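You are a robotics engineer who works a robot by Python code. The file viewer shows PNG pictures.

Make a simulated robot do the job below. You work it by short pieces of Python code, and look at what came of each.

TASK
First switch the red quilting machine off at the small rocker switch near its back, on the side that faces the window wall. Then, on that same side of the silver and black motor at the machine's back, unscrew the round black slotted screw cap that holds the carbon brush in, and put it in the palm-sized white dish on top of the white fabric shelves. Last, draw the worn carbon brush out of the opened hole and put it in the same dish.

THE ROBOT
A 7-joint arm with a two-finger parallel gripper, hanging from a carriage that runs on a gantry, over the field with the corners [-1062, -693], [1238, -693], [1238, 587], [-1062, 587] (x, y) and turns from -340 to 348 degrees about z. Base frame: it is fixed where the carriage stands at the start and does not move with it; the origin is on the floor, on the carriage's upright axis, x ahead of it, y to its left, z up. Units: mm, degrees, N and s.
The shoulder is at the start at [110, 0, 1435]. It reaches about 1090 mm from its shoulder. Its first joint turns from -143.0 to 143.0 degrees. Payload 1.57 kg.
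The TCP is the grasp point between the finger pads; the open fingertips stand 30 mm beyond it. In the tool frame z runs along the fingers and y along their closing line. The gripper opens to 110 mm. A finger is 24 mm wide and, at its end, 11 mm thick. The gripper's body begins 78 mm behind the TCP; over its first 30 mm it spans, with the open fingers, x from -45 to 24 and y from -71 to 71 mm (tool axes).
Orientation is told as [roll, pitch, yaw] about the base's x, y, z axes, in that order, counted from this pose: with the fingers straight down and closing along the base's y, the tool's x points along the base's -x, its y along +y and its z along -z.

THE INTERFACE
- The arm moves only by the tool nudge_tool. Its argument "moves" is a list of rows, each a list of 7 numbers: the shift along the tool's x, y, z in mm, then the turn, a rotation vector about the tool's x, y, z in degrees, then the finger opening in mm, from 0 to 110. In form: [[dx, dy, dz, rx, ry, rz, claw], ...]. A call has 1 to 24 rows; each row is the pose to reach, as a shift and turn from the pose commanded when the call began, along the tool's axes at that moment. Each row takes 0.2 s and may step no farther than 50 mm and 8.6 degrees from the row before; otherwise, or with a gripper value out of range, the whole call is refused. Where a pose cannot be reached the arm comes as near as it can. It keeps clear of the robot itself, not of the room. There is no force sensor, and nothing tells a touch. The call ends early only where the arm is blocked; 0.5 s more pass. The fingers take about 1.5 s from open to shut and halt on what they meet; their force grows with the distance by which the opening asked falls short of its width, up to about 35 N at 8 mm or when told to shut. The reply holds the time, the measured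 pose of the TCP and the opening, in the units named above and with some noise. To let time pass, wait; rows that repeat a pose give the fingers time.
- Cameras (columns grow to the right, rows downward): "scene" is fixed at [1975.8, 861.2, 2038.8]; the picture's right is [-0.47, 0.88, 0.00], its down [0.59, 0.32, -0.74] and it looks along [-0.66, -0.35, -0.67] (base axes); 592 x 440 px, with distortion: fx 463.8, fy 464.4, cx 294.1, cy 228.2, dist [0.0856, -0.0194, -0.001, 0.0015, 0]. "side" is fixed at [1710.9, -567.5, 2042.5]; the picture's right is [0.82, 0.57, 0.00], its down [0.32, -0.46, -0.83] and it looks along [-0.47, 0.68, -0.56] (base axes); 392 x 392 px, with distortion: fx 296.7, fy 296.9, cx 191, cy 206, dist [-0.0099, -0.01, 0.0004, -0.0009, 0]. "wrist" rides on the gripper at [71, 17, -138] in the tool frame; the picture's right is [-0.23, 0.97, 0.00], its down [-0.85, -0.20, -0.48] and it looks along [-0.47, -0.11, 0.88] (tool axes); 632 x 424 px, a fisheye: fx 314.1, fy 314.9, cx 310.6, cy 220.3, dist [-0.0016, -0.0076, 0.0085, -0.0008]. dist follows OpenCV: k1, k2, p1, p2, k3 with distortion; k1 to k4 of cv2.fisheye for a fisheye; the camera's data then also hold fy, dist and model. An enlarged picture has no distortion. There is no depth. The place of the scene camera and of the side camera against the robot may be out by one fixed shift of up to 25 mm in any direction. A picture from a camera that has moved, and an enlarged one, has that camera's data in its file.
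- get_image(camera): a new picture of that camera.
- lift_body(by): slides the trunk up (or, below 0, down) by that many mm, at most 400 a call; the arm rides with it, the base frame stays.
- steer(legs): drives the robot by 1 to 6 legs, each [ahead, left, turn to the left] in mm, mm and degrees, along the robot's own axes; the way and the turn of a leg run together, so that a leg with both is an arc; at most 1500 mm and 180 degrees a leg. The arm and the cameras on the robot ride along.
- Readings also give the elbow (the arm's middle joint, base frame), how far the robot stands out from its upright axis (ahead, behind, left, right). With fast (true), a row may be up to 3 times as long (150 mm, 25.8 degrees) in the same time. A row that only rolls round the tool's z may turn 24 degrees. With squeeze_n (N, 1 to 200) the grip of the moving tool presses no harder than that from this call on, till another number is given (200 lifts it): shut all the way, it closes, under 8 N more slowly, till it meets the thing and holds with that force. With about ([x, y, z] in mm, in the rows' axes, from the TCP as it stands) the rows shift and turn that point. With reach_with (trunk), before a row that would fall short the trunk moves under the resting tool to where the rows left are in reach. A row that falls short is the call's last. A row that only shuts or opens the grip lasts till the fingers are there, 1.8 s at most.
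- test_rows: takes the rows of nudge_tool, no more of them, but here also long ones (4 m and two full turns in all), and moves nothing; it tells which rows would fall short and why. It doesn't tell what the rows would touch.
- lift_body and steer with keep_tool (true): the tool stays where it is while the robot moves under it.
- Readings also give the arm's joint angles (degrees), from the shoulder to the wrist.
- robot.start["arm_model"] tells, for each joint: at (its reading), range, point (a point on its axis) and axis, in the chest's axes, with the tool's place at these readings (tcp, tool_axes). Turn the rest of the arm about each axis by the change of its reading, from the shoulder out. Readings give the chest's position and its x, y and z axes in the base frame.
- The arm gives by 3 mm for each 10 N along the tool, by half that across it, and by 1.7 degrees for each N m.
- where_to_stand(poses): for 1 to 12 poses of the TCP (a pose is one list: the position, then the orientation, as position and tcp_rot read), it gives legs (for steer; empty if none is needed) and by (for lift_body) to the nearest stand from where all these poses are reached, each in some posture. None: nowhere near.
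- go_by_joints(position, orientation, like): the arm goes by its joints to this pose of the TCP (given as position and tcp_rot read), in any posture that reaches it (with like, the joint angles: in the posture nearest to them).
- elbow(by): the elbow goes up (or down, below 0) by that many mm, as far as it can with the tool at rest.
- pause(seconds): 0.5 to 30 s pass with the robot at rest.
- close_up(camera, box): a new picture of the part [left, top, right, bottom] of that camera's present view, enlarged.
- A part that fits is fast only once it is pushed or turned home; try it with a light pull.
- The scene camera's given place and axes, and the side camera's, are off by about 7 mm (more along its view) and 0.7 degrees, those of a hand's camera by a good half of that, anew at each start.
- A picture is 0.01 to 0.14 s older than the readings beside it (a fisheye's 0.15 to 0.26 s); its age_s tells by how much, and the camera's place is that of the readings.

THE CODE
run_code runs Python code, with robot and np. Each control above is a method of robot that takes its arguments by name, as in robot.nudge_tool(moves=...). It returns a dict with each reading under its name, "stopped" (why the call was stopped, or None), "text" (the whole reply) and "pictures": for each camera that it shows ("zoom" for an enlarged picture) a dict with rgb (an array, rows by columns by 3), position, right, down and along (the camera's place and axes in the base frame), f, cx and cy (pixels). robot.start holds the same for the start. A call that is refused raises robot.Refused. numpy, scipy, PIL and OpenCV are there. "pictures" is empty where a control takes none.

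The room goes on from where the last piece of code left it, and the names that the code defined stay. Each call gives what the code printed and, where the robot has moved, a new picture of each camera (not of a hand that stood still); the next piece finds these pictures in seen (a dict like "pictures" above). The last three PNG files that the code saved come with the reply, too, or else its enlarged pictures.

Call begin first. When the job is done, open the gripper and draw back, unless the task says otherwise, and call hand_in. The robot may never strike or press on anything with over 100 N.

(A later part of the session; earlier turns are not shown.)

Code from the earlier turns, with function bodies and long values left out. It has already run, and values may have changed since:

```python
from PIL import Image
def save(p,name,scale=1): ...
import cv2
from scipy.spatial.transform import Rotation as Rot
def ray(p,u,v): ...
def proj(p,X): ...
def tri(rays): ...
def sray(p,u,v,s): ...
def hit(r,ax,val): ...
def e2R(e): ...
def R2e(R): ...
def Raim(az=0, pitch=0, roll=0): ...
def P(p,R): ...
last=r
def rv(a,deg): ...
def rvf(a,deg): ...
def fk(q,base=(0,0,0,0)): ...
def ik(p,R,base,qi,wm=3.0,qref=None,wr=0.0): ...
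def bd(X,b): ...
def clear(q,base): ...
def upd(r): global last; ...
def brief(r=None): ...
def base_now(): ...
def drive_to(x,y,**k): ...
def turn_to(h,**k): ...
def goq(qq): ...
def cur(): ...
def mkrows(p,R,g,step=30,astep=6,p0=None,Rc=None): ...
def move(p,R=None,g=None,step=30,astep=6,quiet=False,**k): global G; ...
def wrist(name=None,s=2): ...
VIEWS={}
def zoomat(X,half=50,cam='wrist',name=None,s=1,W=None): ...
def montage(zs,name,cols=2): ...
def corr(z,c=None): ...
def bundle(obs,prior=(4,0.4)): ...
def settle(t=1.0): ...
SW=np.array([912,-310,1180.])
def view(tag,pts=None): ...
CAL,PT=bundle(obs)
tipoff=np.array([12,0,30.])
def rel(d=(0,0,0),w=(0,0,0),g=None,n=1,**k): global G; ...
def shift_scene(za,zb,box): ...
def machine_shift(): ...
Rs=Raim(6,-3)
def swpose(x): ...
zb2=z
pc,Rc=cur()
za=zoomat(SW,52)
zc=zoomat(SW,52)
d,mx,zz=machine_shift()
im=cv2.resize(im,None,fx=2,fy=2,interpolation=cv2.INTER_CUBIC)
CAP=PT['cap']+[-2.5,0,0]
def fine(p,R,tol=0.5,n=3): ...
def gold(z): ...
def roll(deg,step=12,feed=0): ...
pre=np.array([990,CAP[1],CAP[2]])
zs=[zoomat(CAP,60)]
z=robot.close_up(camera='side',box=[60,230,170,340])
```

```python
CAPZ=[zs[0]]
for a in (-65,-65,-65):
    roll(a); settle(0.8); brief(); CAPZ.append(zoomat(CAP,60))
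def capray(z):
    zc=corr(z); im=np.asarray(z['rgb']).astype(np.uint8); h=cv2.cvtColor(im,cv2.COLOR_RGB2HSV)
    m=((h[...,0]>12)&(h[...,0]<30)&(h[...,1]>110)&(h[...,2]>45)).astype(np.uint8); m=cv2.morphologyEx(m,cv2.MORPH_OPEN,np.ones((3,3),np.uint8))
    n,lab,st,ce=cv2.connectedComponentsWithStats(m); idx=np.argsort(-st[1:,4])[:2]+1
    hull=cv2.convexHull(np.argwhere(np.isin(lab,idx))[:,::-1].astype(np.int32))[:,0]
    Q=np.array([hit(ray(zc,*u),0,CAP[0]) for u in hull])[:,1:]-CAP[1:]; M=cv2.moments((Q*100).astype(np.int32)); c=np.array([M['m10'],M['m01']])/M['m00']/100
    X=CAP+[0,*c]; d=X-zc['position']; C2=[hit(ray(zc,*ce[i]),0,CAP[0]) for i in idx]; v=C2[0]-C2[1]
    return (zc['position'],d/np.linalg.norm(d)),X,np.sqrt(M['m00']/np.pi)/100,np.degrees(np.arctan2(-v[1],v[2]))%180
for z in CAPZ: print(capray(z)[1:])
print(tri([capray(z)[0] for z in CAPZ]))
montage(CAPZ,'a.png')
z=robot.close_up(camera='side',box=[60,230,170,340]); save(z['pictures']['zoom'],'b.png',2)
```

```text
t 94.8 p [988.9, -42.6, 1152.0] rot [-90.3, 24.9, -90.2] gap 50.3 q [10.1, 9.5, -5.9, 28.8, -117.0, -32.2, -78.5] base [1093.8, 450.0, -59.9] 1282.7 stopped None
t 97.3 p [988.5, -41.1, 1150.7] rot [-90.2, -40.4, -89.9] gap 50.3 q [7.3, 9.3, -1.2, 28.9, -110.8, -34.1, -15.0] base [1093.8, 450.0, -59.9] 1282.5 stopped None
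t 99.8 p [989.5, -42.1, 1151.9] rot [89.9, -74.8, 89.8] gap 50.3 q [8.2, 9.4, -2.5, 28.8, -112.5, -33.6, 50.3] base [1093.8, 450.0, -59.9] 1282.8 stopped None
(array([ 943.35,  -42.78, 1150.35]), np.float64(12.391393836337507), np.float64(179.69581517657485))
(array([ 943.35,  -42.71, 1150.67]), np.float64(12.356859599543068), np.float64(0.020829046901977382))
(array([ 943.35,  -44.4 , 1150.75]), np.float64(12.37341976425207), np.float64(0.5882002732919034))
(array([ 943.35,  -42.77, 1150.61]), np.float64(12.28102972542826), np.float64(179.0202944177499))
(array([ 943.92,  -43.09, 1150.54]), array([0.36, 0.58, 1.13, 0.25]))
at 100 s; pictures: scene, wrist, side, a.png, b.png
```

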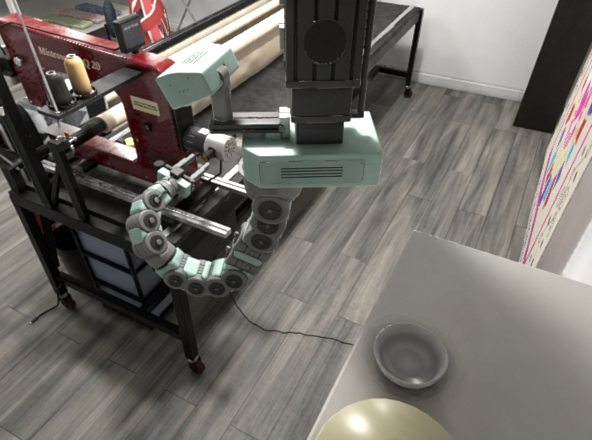

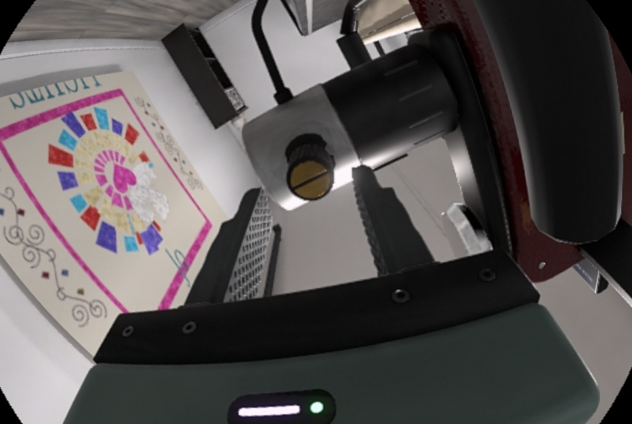

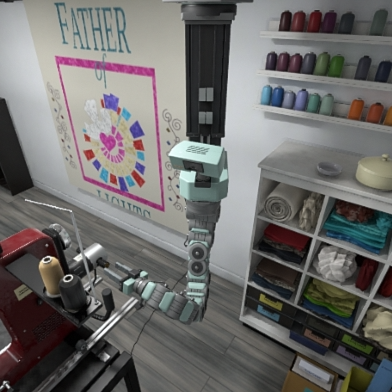

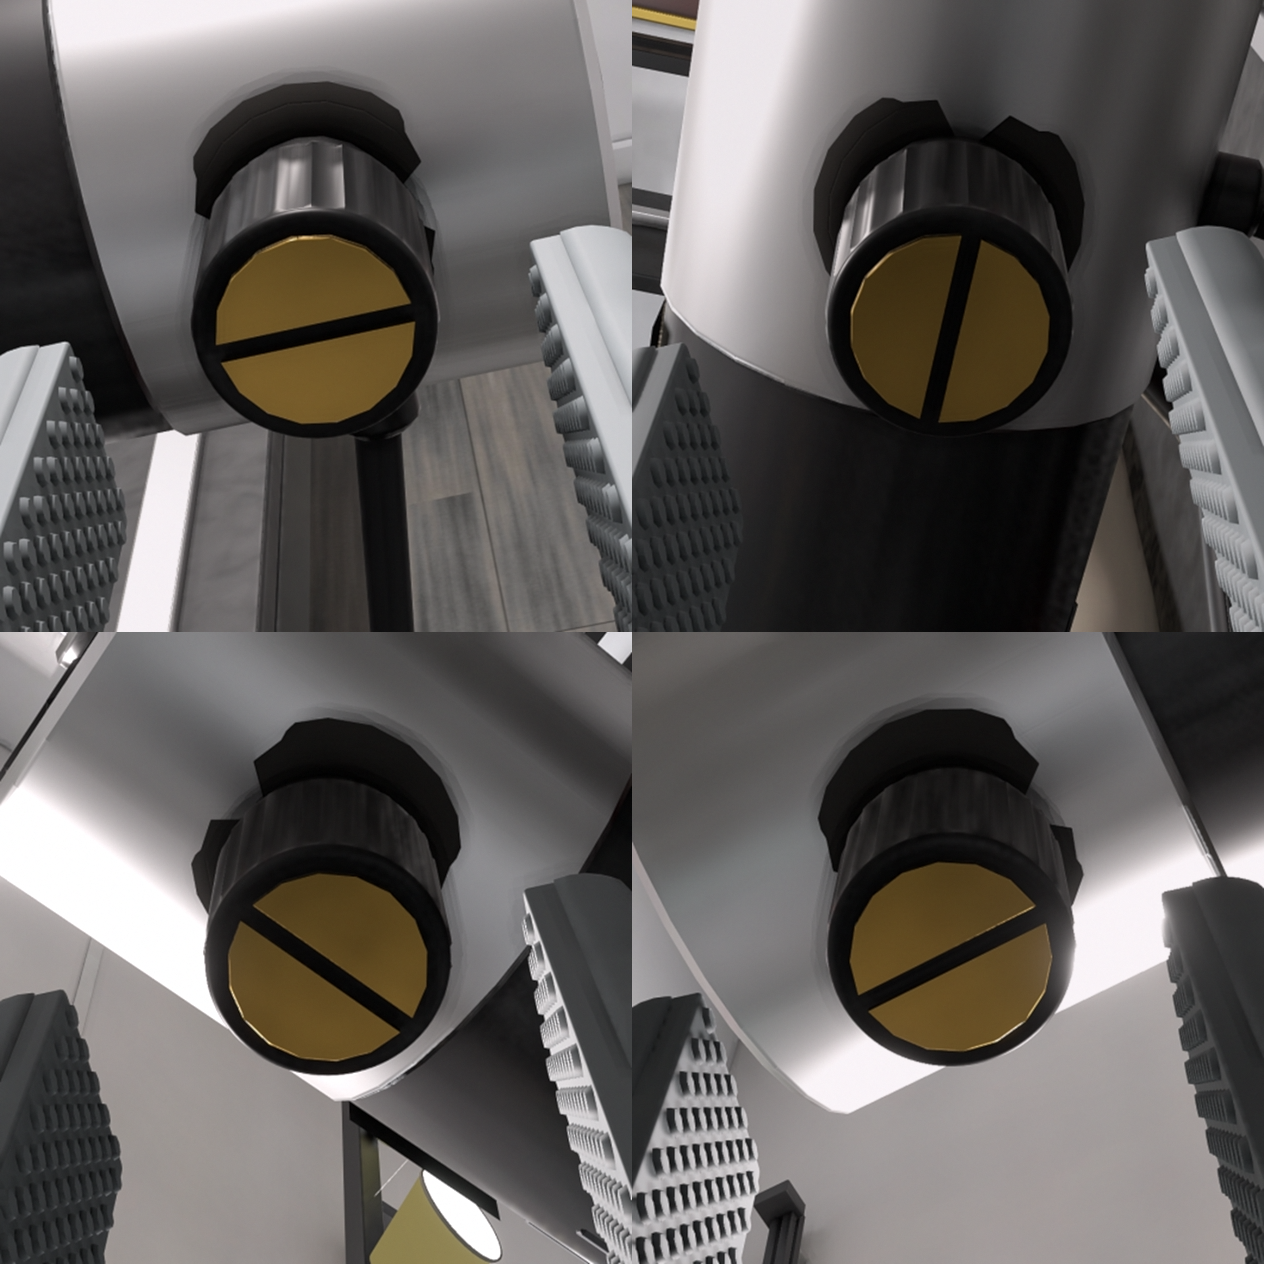

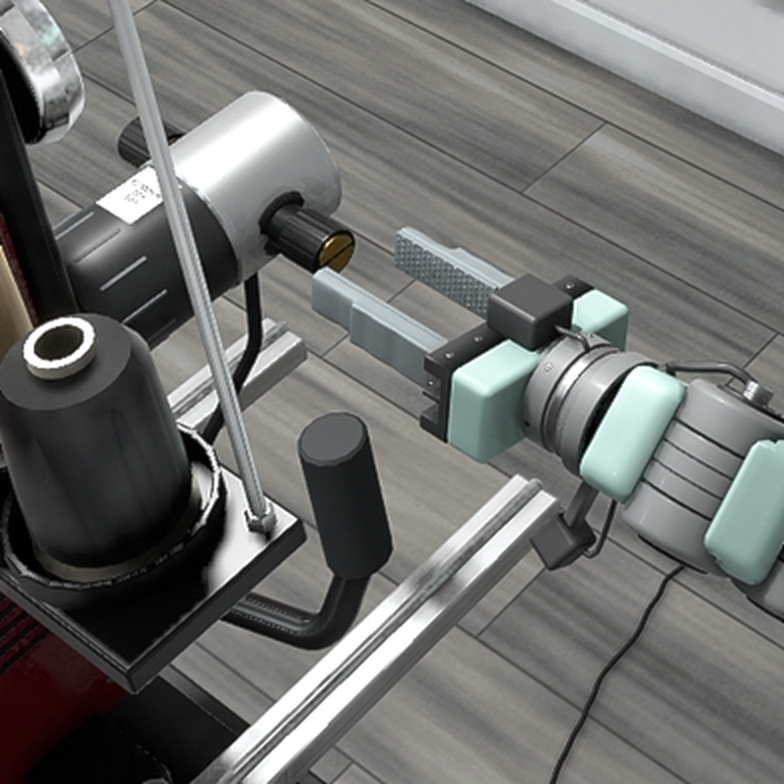

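```python
CAP=np.array([943.7,-42.8,1150.6])
gp=np.array([951,CAP[1],CAP[2]]); Rg=Raim(0,0,-195)
move(gp,Rg,step=10); fine(gp,Rg,tol=0.7)
zs=[zoomat(CAP,70)]; print(capray(zs[-1])[1:])
rel(g=0); settle(0.6); brief(); zs.append(zoomat(CAP,70)); print(capray(zs[-1])[1:])
roll(25,step=5); settle(0.6); brief(); zs.append(zoomat(CAP,70)); print(capray(zs[-1])[1:]); print(machine_shift()[:2])
montage(zs,'a.png')
z=robot.close_up(camera='side',box=[60,230,170,340]); save(z['pictures']['zoom'],'b.png',2)
```

```text
t 101.0 p [950.8, -42.5, 1152.5] rot [89.8, -74.8, 90.4] gap 50.3 q [14.0, 9.0, -4.1, 29.8, -110.2, -31.7, 49.3] base [1093.8, 450.0, -59.9] 1282.3 stopped None
  err [-0.2  0.3  1.9] [-0.2  -0.05  0.21]
fine [ 949.8  -43.7 1147.7] [0.2  0.23 0.37] [14.1, 8.8, -3.9, 29.7, -109.9, -31.7, 49.6]
(array([ 943.7 ,  -43.07, 1150.73]), np.float64(12.28342957434013), np.float64(179.56317883393353))
t 106.9 p [950.4, -43.5, 1148.1] rot [90.8, -75.3, 89.4] gap 29.6 q [14.1, 8.8, -3.9, 29.7, -110.0, -31.7, 49.5] base [1093.8, 450.0, -59.9] 1282.3 stopped None
(array([ 943.7 ,  -43.43, 1150.94]), np.float64(12.279854250363707), np.float64(179.8480434439917))
t 108.9 p [951.1, -43.2, 1149.2] rot [-90.3, -79.9, -89.2] gap 29.6 q [15.5, 8.9, -6.9, 29.8, -113.7, -30.5, 25.4] base [1093.8, 450.0, -59.9] 1281.2 stopped None
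(array([ 943.7 ,  -42.84, 1150.57]), np.float64(12.21157107069557), np.float64(24.940947129675664))
(array([-2.75, -0.15,  0.  ]), 0.996262788772583)
at 109 s; pictures: scene, wrist, side, a.png, b.png
```

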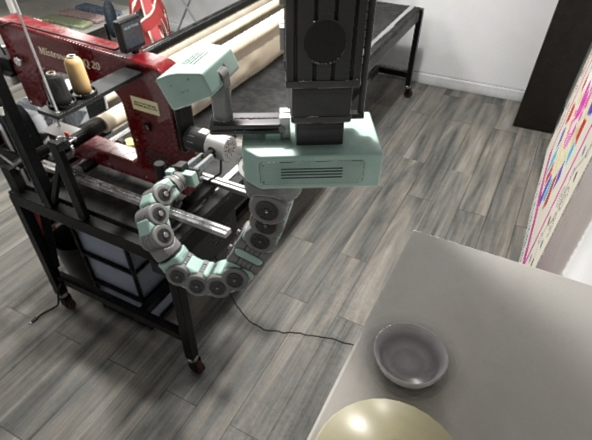

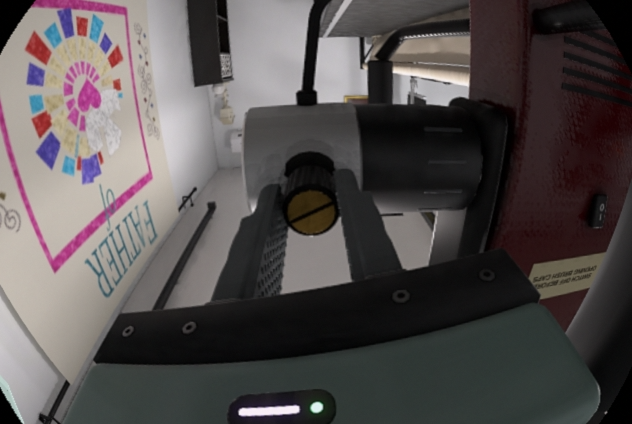

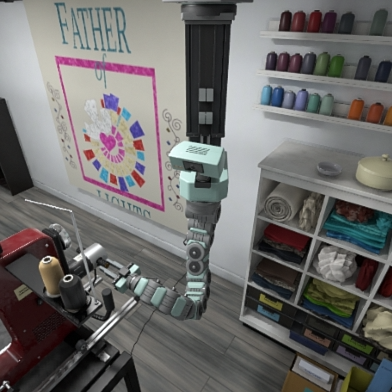

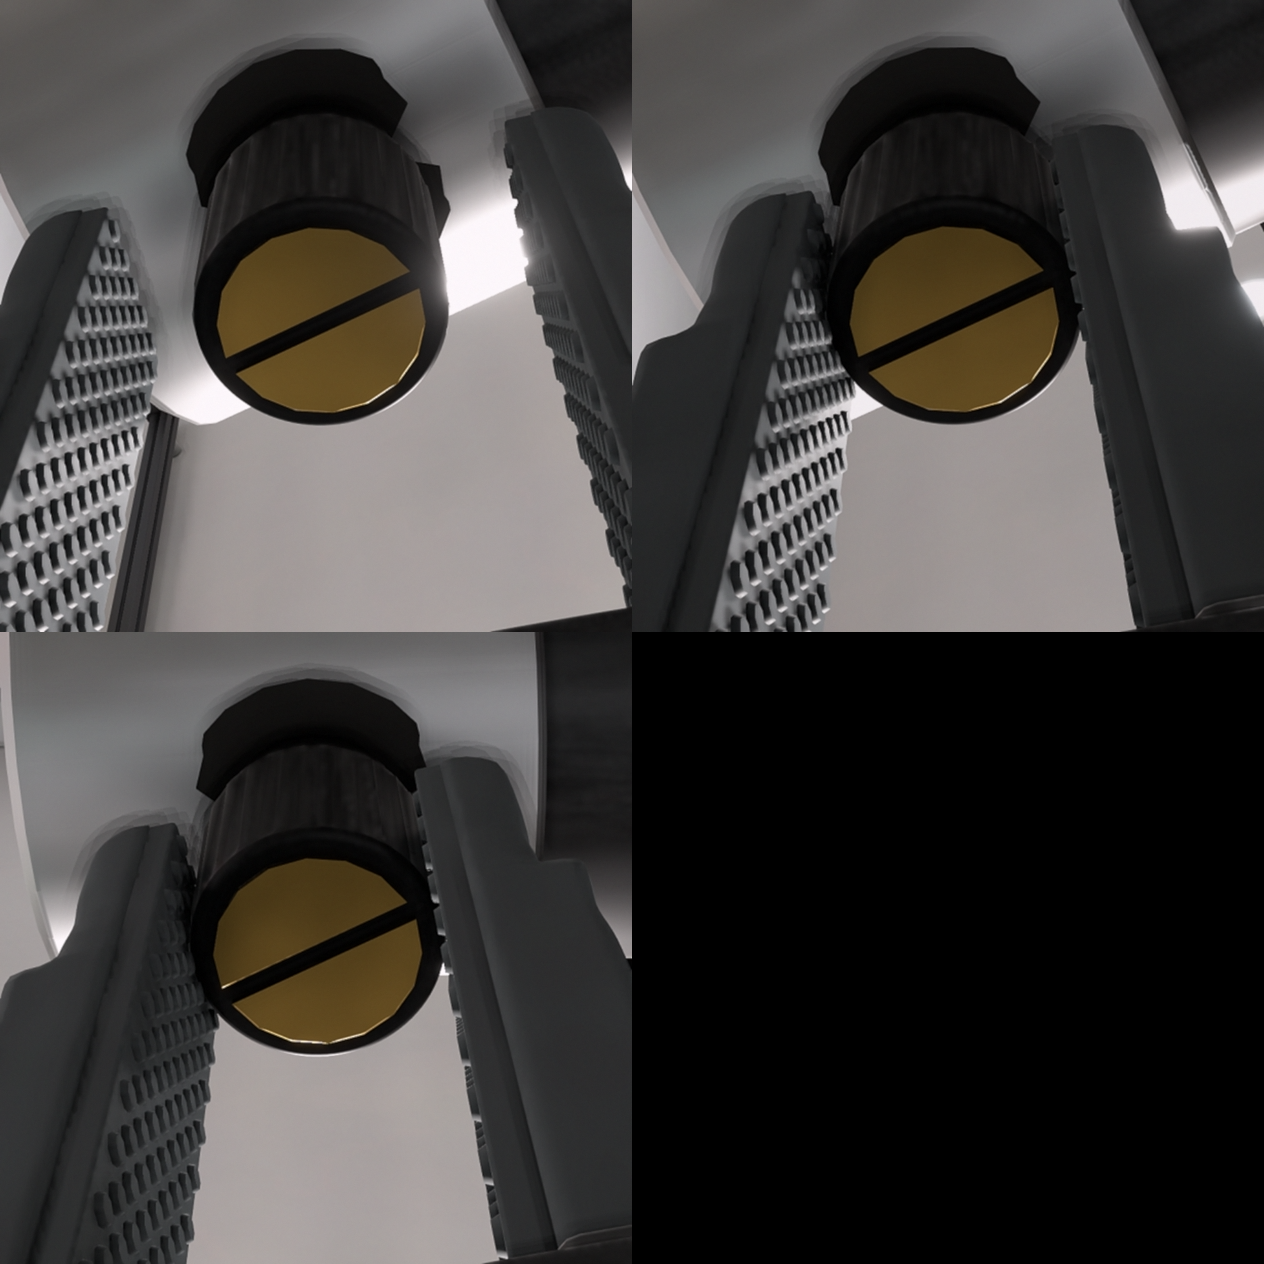

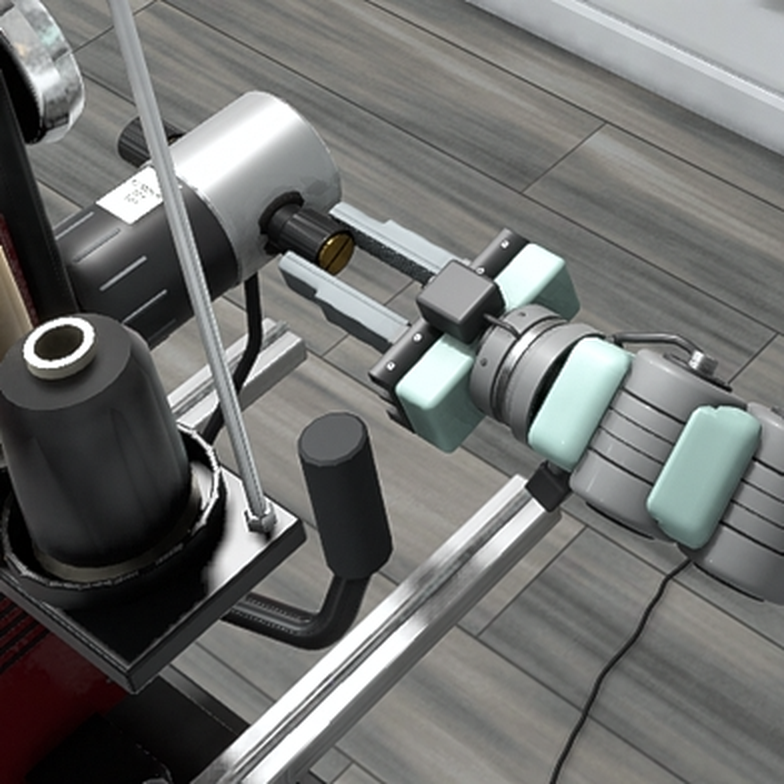

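```python
def turn_about(deg,ab,step=8,feed=0):
    n=int(np.ceil(abs(deg)/step)); return rel((0,0,feed),(0,0,-deg),n=n,about=[float(a) for a in ab])
pc,Rc=cur(); AB=Rc.T@(np.array([pc[0],CAP[1],CAP[2]])-pc); print(AB)
zs=[]
for i in range(3):
    turn_about(65,AB,feed=-0.3); settle(0.6); brief(); zs.append(zoomat(CAP,70)); print(capray(zs[-1])[1:],machine_shift()[0])
montage(zs,'a.png')
z=robot.close_up(camera='side',box=[75,240,141,306]); save(z['pictures']['zoom'],'b.png',2)
```

```text
[-1.31 -0.64 -0.  ]
t 111.6 p [951.5, -41.4, 1149.1] rot [-89.9, -15.0, -89.7] gap 29.6 q [20.4, 9.0, -16.3, 29.6, -126.5, -27.0, -35.0] base [1093.8, 450.0, -59.9] 1281.0 stopped None
(array([ 943.7 ,  -42.95, 1150.  ]), np.float64(12.376851042976059), np.float64(89.69802733435057)) [-2.75 -0.15  0.  ]
t 114.3 p [951.7, -41.9, 1151.5] rot [-89.5, 50.3, -89.6] gap 29.6 q [24.9, 8.8, -23.9, 29.0, -138.3, -24.9, -94.0] base [1093.8, 450.0, -59.9] 1283.3 stopped None
(array([ 943.7 ,  -43.02, 1150.32]), np.float64(12.402359678565487), np.float64(154.85652276681972)) [-2.65  0.33  0.  ]
t 117.1 p [950.8, -42.2, 1150.9] rot [89.9, 64.4, 89.7] gap 29.6 q [28.4, 8.5, -29.1, 28.5, -147.0, -23.8, -153.8] base [1093.8, 450.0, -59.9] 1283.3 stopped None
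(array([ 943.7 ,  -41.05, 1150.83]), np.float64(12.432083579917789), np.float64(39.344728492001636)) [-2.52  1.4   0.  ]
at 117 s; pictures: scene, wrist, side, a.png, b.png
```

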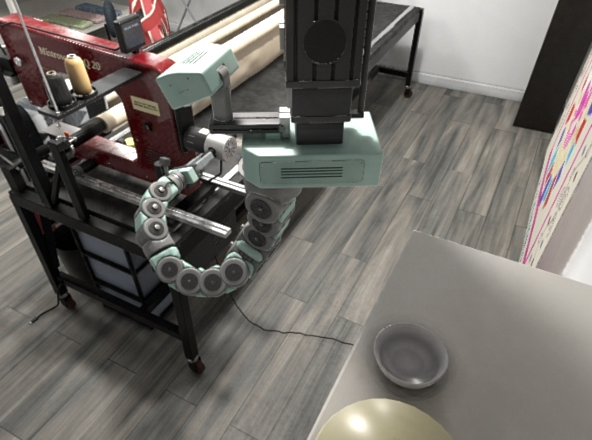

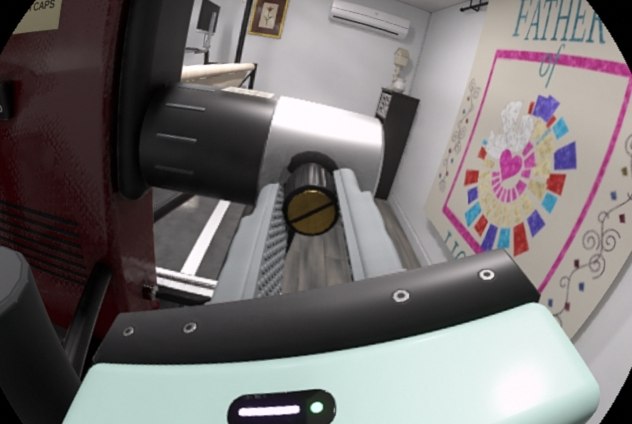

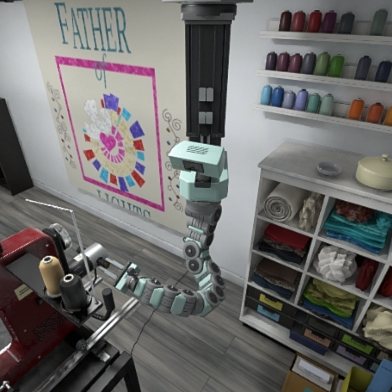

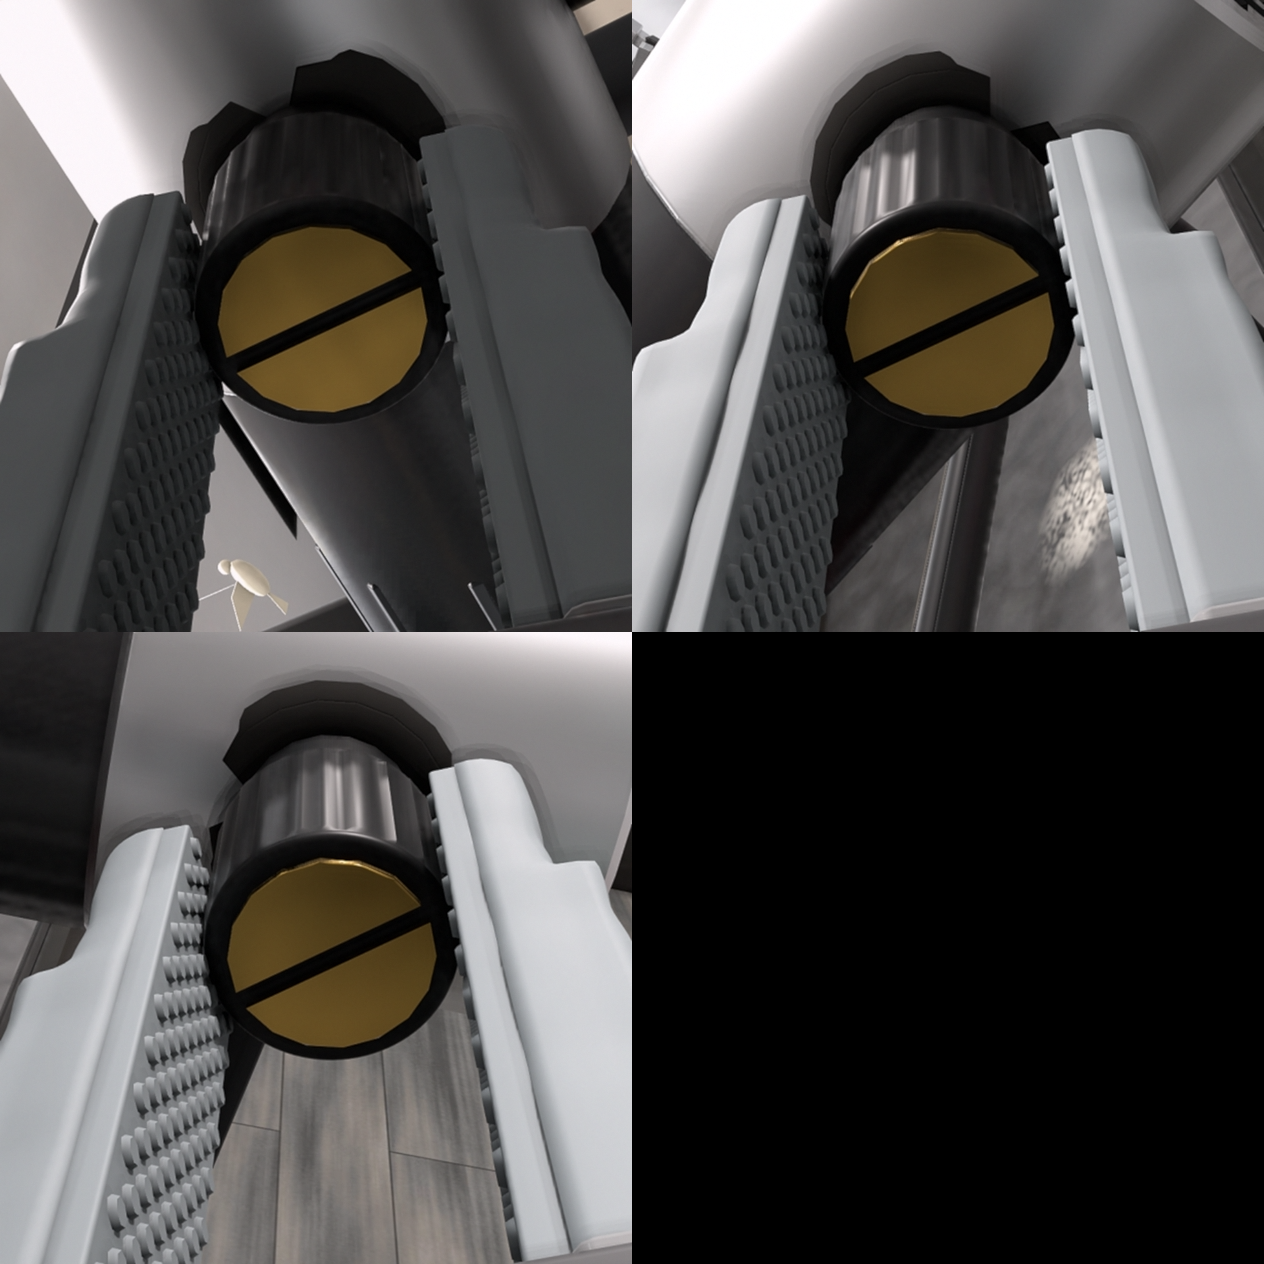

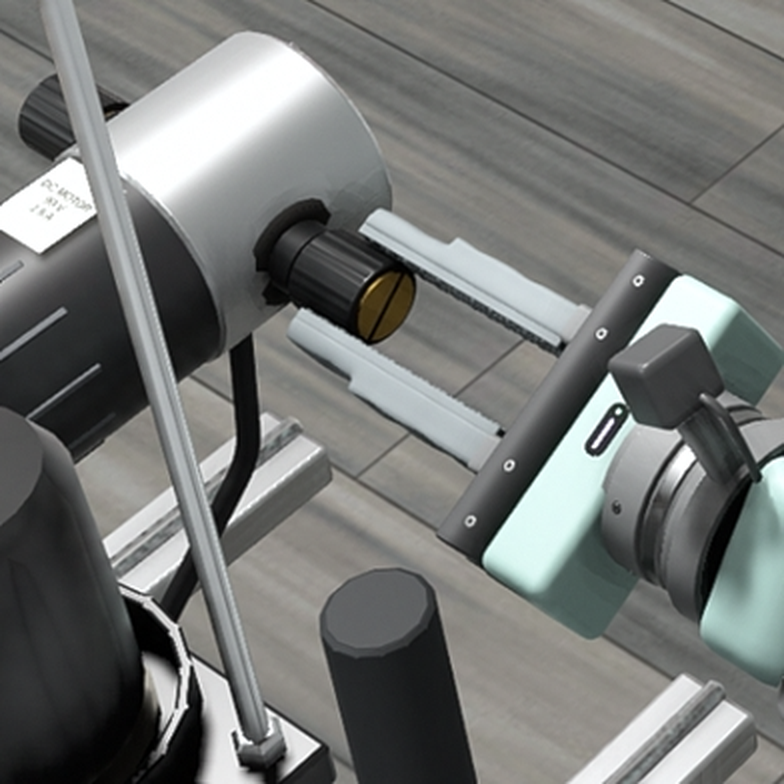

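```python
def sidez(name=None): 
    z=robot.close_up(camera='side',box=[75,240,141,306])['pictures']['zoom']
    if name: save(z,name,2)
    return z
def pulltest(d=4):
    a=sidez(); p0=cur()[0]; m0=machine_shift()[0]
    rel((0,0,-d),n=4); settle(0.6); b=sidez(); print('hand',cur()[0]-p0,'machine',machine_shift()[0]-m0)
    print('cap px',shift_scene(a,b,(178,135,205,168)),'motor px',shift_scene(a,b,(0,75,50,130)))
    return a,b
a,b=pulltest(); save(b,'b.png',2)
```

```text
hand [ 2.8 -0.7  0.2] machine [2.54 0.53 0.  ]
cap px (3.5, 1.0, 0.9818915724754333) motor px (3.75, 0.75, 0.9748908281326294)
at 119 s; pictures: scene, wrist, side, b.png
```

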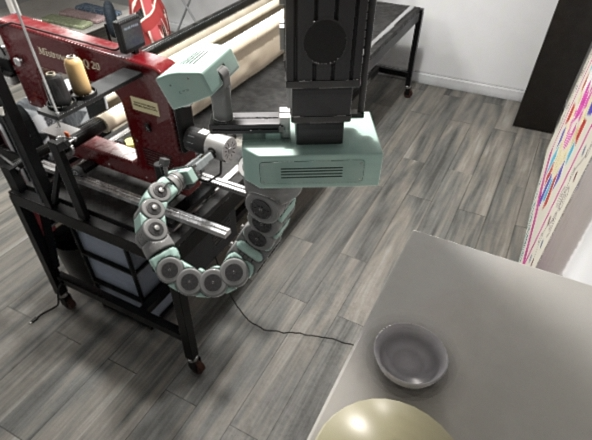

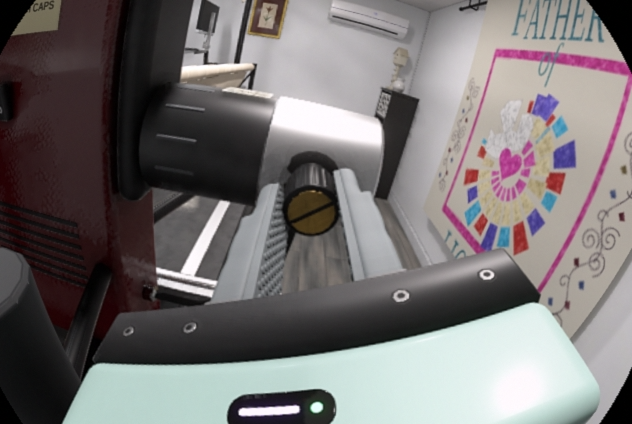

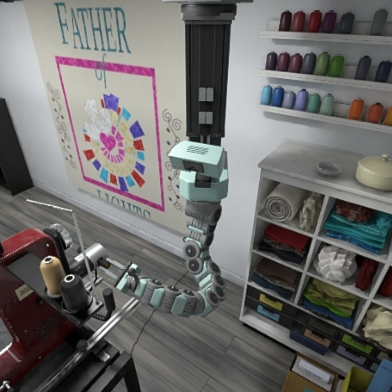

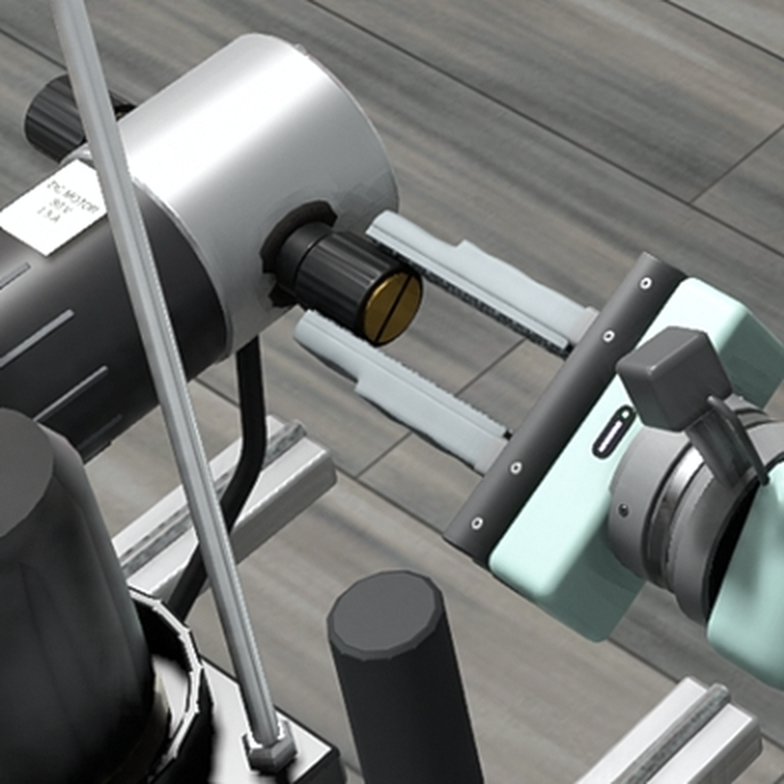

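```python
rel((0,0,1)); rel(g=50); settle(0.6); brief()
CAP=np.array([947.0,-40.9,1150.6]); CZ=[zoomat(CAP,70)]
for i in range(2):
    roll(-110); settle(0.8); brief(); CZ.append(zoomat(CAP,70))
for z in CZ: print(capray(z)[1:])
X,e=tri([capray(z)[0] for z in CZ]); print(X,e,machine_shift()[0])
montage(CZ,'a.png')
```

```text
t 120.6 p [954.1, -42.1, 1150.7] rot [89.9, 64.7, 90.2] gap 49.6 q [27.7, 8.5, -29.1, 28.5, -147.1, -23.8, -153.5] base [1093.8, 450.0, -59.9] 1283.3 stopped None
t 123.9 p [954.4, -42.2, 1150.7] rot [-90.0, 5.2, -89.9] gap 49.6 q [15.8, 9.2, -8.1, 29.6, -116.0, -30.3, -59.3] base [1093.8, 450.0, -59.9] 1282.0 stopped None
t 127.1 p [955.0, -41.7, 1152.2] rot [90.2, -75.1, 89.9] gap 49.6 q [11.6, 8.9, -0.4, 29.7, -106.0, -33.3, 48.1] base [1093.8, 450.0, -59.9] 1283.2 stopped None
(array([ 947.  ,  -40.98, 1150.8 ]), np.float64(12.447915275527853), np.float64(38.79273563500777))
(array([ 947.  ,  -40.88, 1150.86]), np.float64(12.40337020732849), np.float64(39.7792904785872))
(array([ 947.  ,  -41.9 , 1151.11]), np.float64(12.326264193089834), np.float64(39.49210773990728))
[ 946.76  -41.29 1150.95] [0.4  0.27 0.61] [0.02 1.93 0.  ]
at 127 s; pictures: scene, wrist, side, a.png
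```

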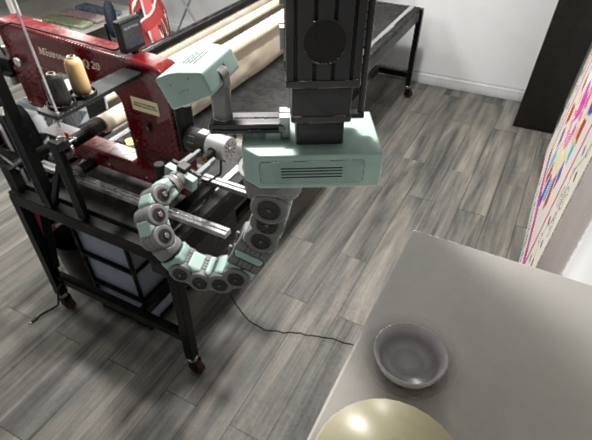

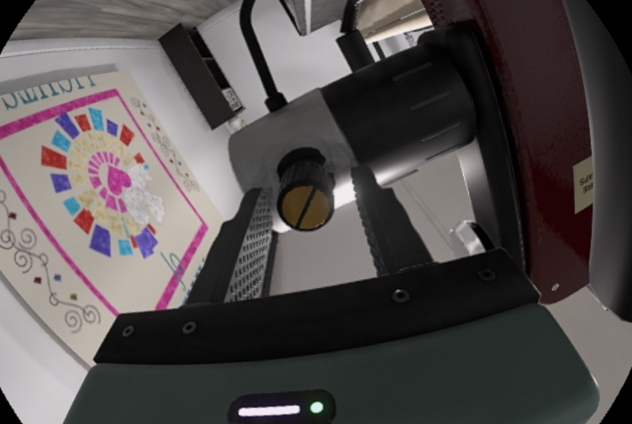

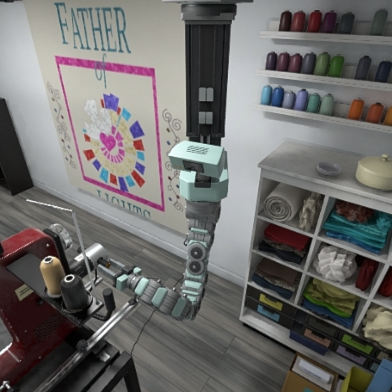

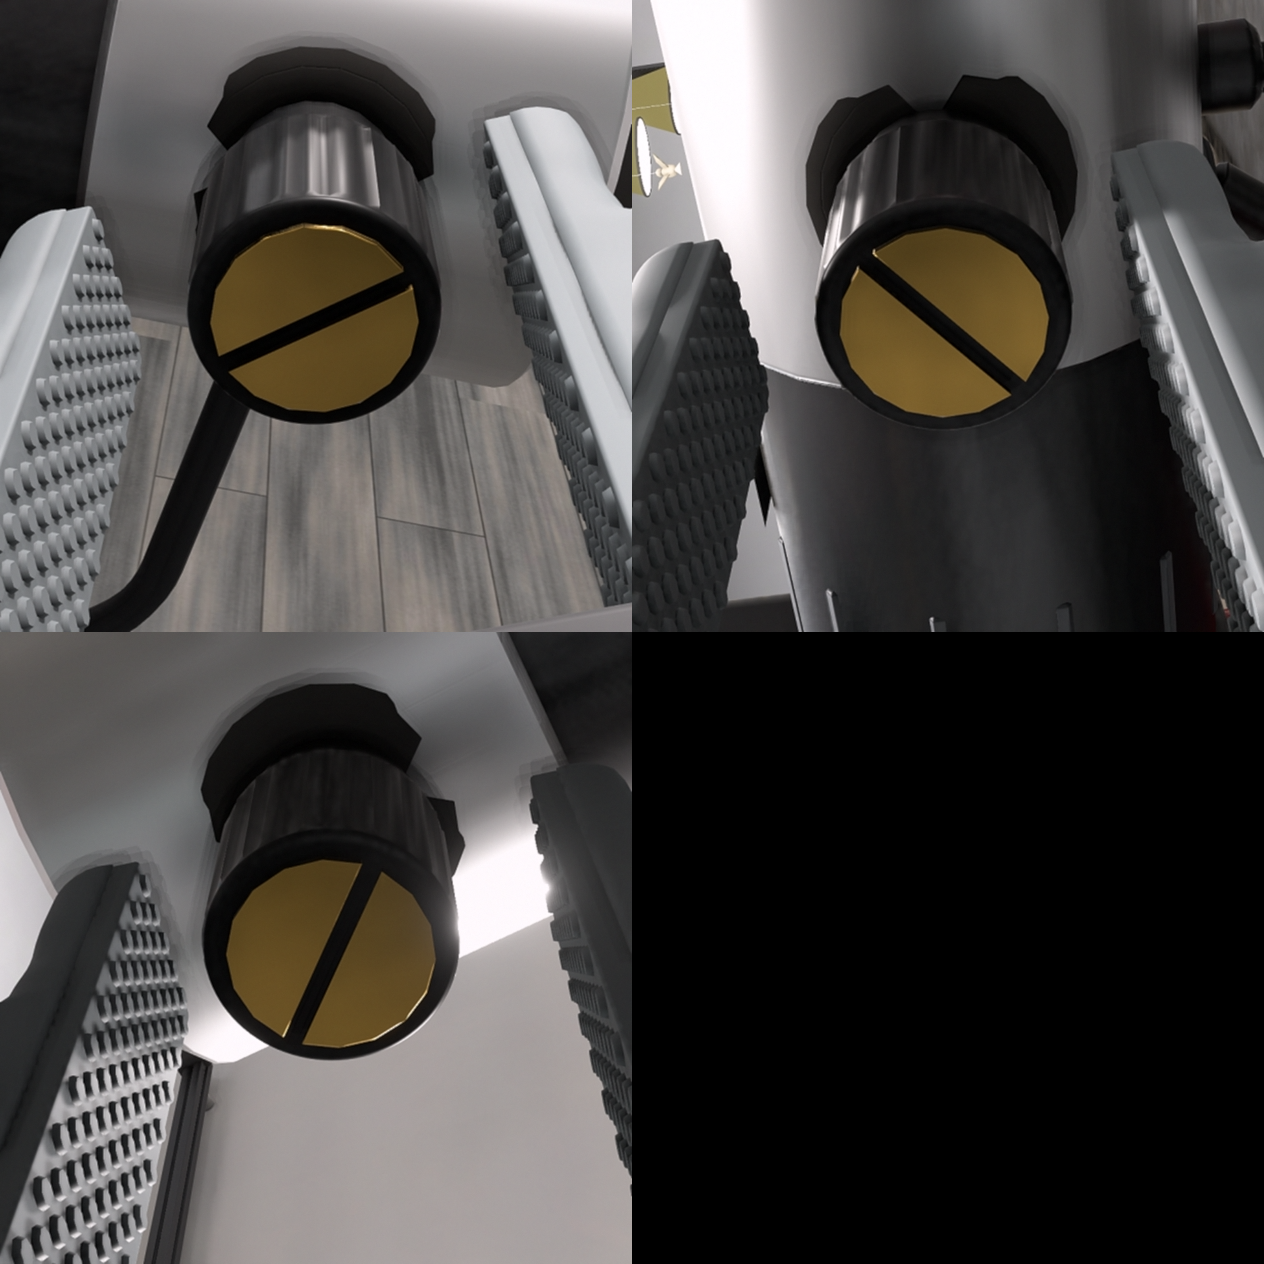

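```python
CAP=np.array([946.9,-41.1,1150.8])
rel(cur()[1].T@np.array([-1,0.6,-0.8])); settle(0.6); brief()
rel(g=0); settle(0.6); brief()
zs=[]
for a in (55,55,55,55):
    turn_about(a,[0,0,0],feed=-0.2); settle(0.6); brief(); zs.append(zoomat(CAP,70)); print(capray(zs[-1])[1:],machine_shift()[0])
montage(zs,'a.png')
a,b=pulltest(); save(b,'b.png',2)
```

```text
t 128.3 p [954.1, -41.0, 1151.4] rot [90.2, -75.1, 89.9] gap 49.6 q [11.6, 8.8, -0.4, 29.8, -106.0, -33.3, 48.1] base [1093.8, 450.0, -59.9] 1283.2 stopped None
t 129.6 p [954.1, -40.7, 1150.1] rot [90.0, -75.3, 89.9] gap 29.9 q [11.6, 8.8, -0.4, 29.7, -106.0, -33.3, 48.1] base [1093.8, 450.0, -59.9] 1283.2 stopped None
t 132.0 p [954.4, -43.2, 1151.1] rot [-90.1, -49.9, -89.8] gap 29.9 q [14.5, 9.0, -5.8, 29.7, -113.0, -31.1, -5.0] base [1093.8, 450.0, -59.9] 1283.3 stopped None
(array([ 946.9 ,  -41.69, 1152.02]), np.float64(12.339685216385373), np.float64(94.54136398715835)) [-0.01  1.33  0.  ]
t 134.7 p [954.6, -43.5, 1150.6] rot [-89.8, 5.1, -89.8] gap 29.9 q [19.3, 9.1, -14.5, 29.4, -124.4, -27.9, -55.7] base [1093.8, 450.0, -59.9] 1283.3 stopped None
(array([ 946.9 ,  -41.75, 1151.58]), np.float64(12.340672504416732), np.float64(149.53642031692675)) [-0.01  1.33  0.  ]
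t 137.1 p [953.8, -42.2, 1150.2] rot [-89.5, 60.3, -89.5] gap 29.9 q [24.8, 8.8, -24.0, 28.9, -138.7, -25.1, -103.3] base [1093.8, 450.0, -59.9] 1284.1 stopped None
(array([ 946.9 ,  -40.57, 1151.12]), np.float64(12.491163113379987), np.float64(23.92771077715401)) [-0.15  1.59  0.  ]
t 139.4 p [955.3, -42.1, 1149.9] rot [89.2, 64.9, 89.3] gap 29.9 q [27.1, 8.6, -28.0, 28.6, -145.2, -24.2, -154.6] base [1093.8, 450.0, -59.9] 1280.6 stopped None
(array([ 946.9 ,  -41.15, 1150.35]), np.float64(12.47622699288155), np.float64(79.4159363553221)) [-0.15  1.59  0.  ]
hand [0.2 0.  0. ] machine [ 0.07 -0.13  0.  ]
cap px (0.25, 0.0, 0.9864647388458252) motor px (0.25, 0.0, 0.997705340385437)
at 141 s; pictures: scene, wrist, side, a.png, b.png
```

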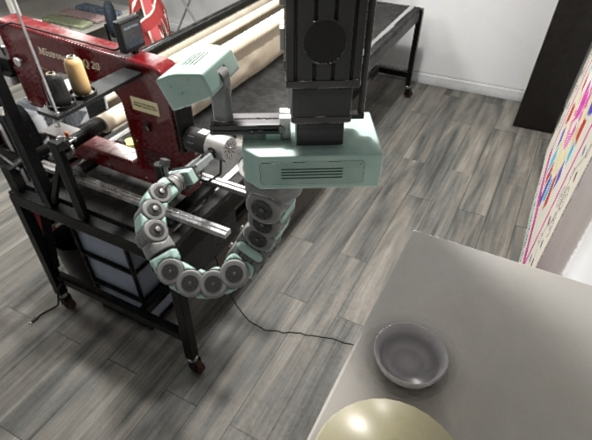

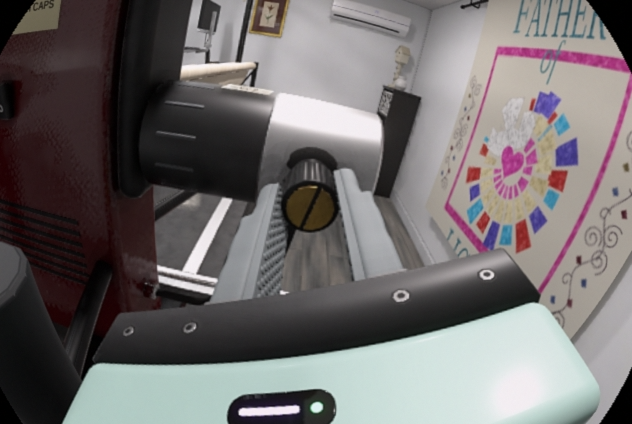

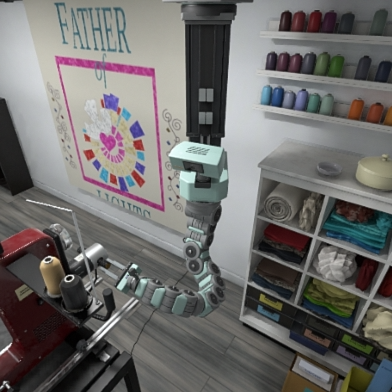

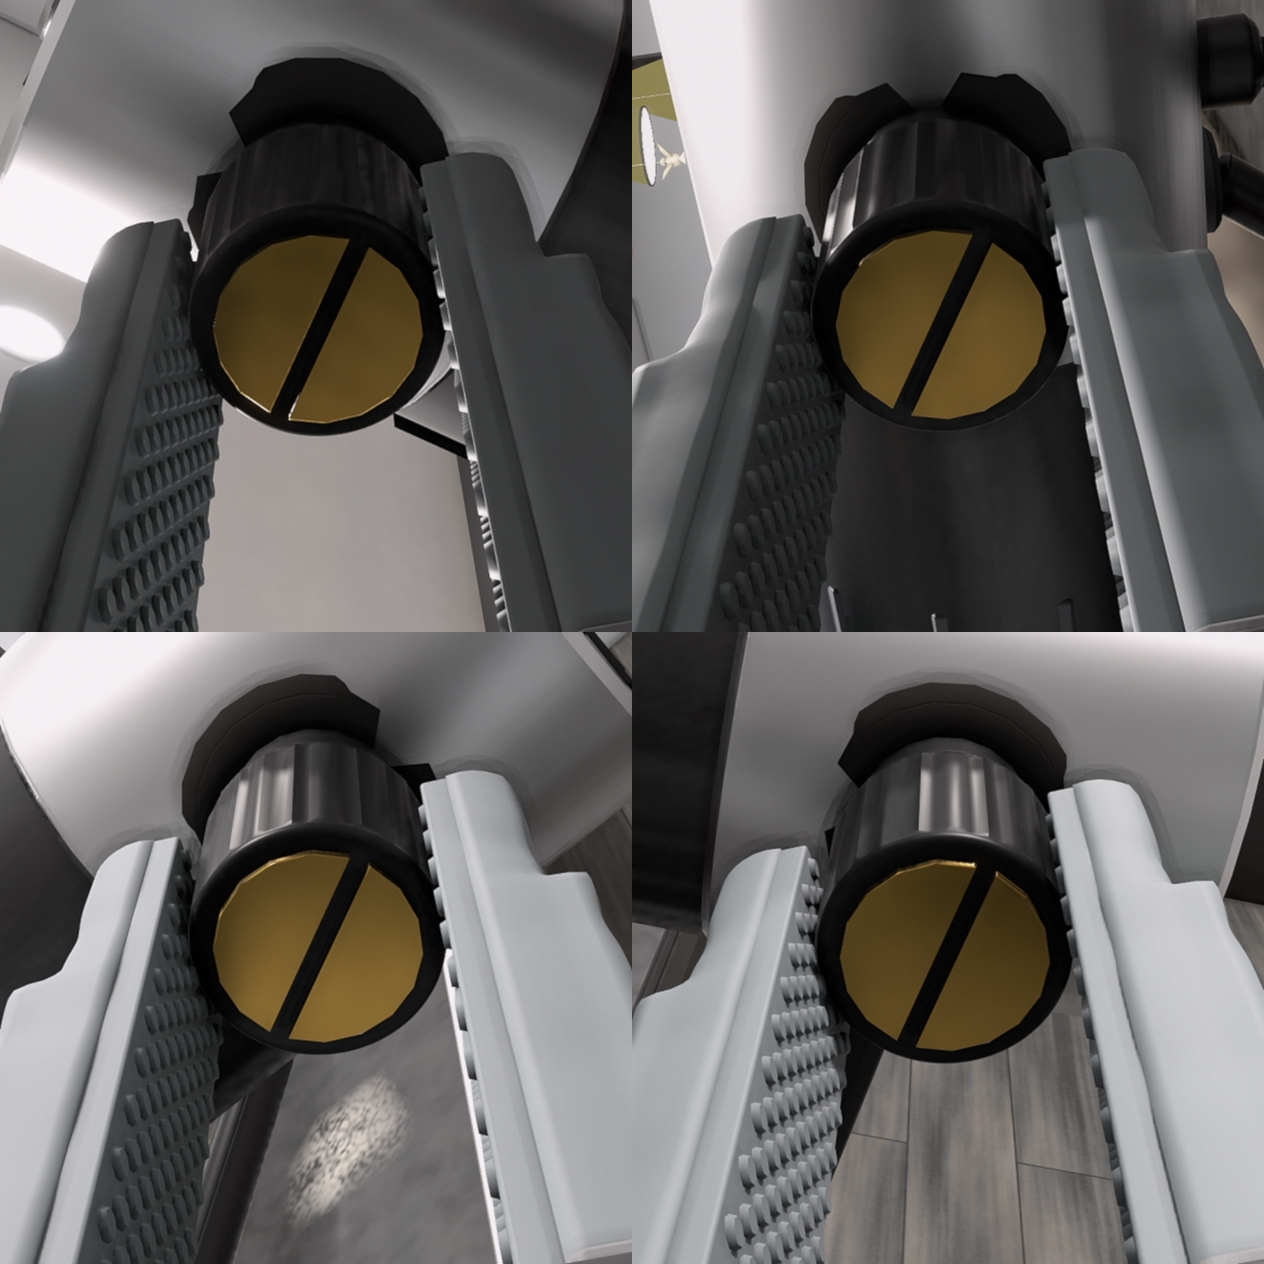

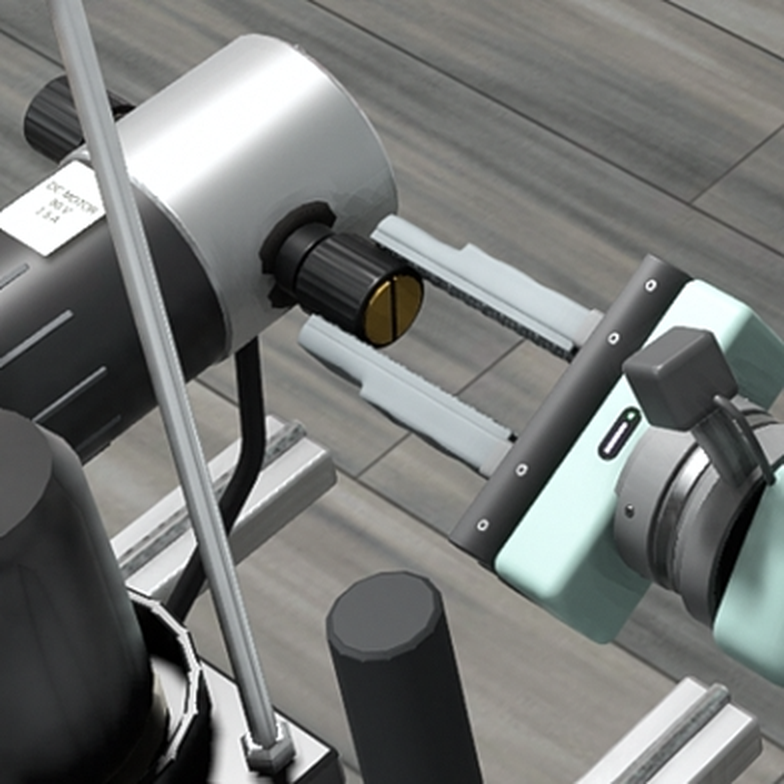

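```python
a,b=pulltest(2); save(b,'b.png',2); brief()
```

```text
hand [0.  0.1 0. ] machine [0. 0. 0.]
cap px (0.0, 0.0, 0.9983320832252502) motor px (0.0, 0.0, 0.9998868703842163)
t 142.4 p [955.5, -42.0, 1149.9] rot [89.1, 65.0, 89.3] gap 29.9 q [26.8, 8.7, -27.9, 28.6, -145.2, -24.2, -154.6] base [1093.8, 450.0, -60.0] 1280.7 stopped None
at 142 s; pictures: scene, wrist, side, b.png
```

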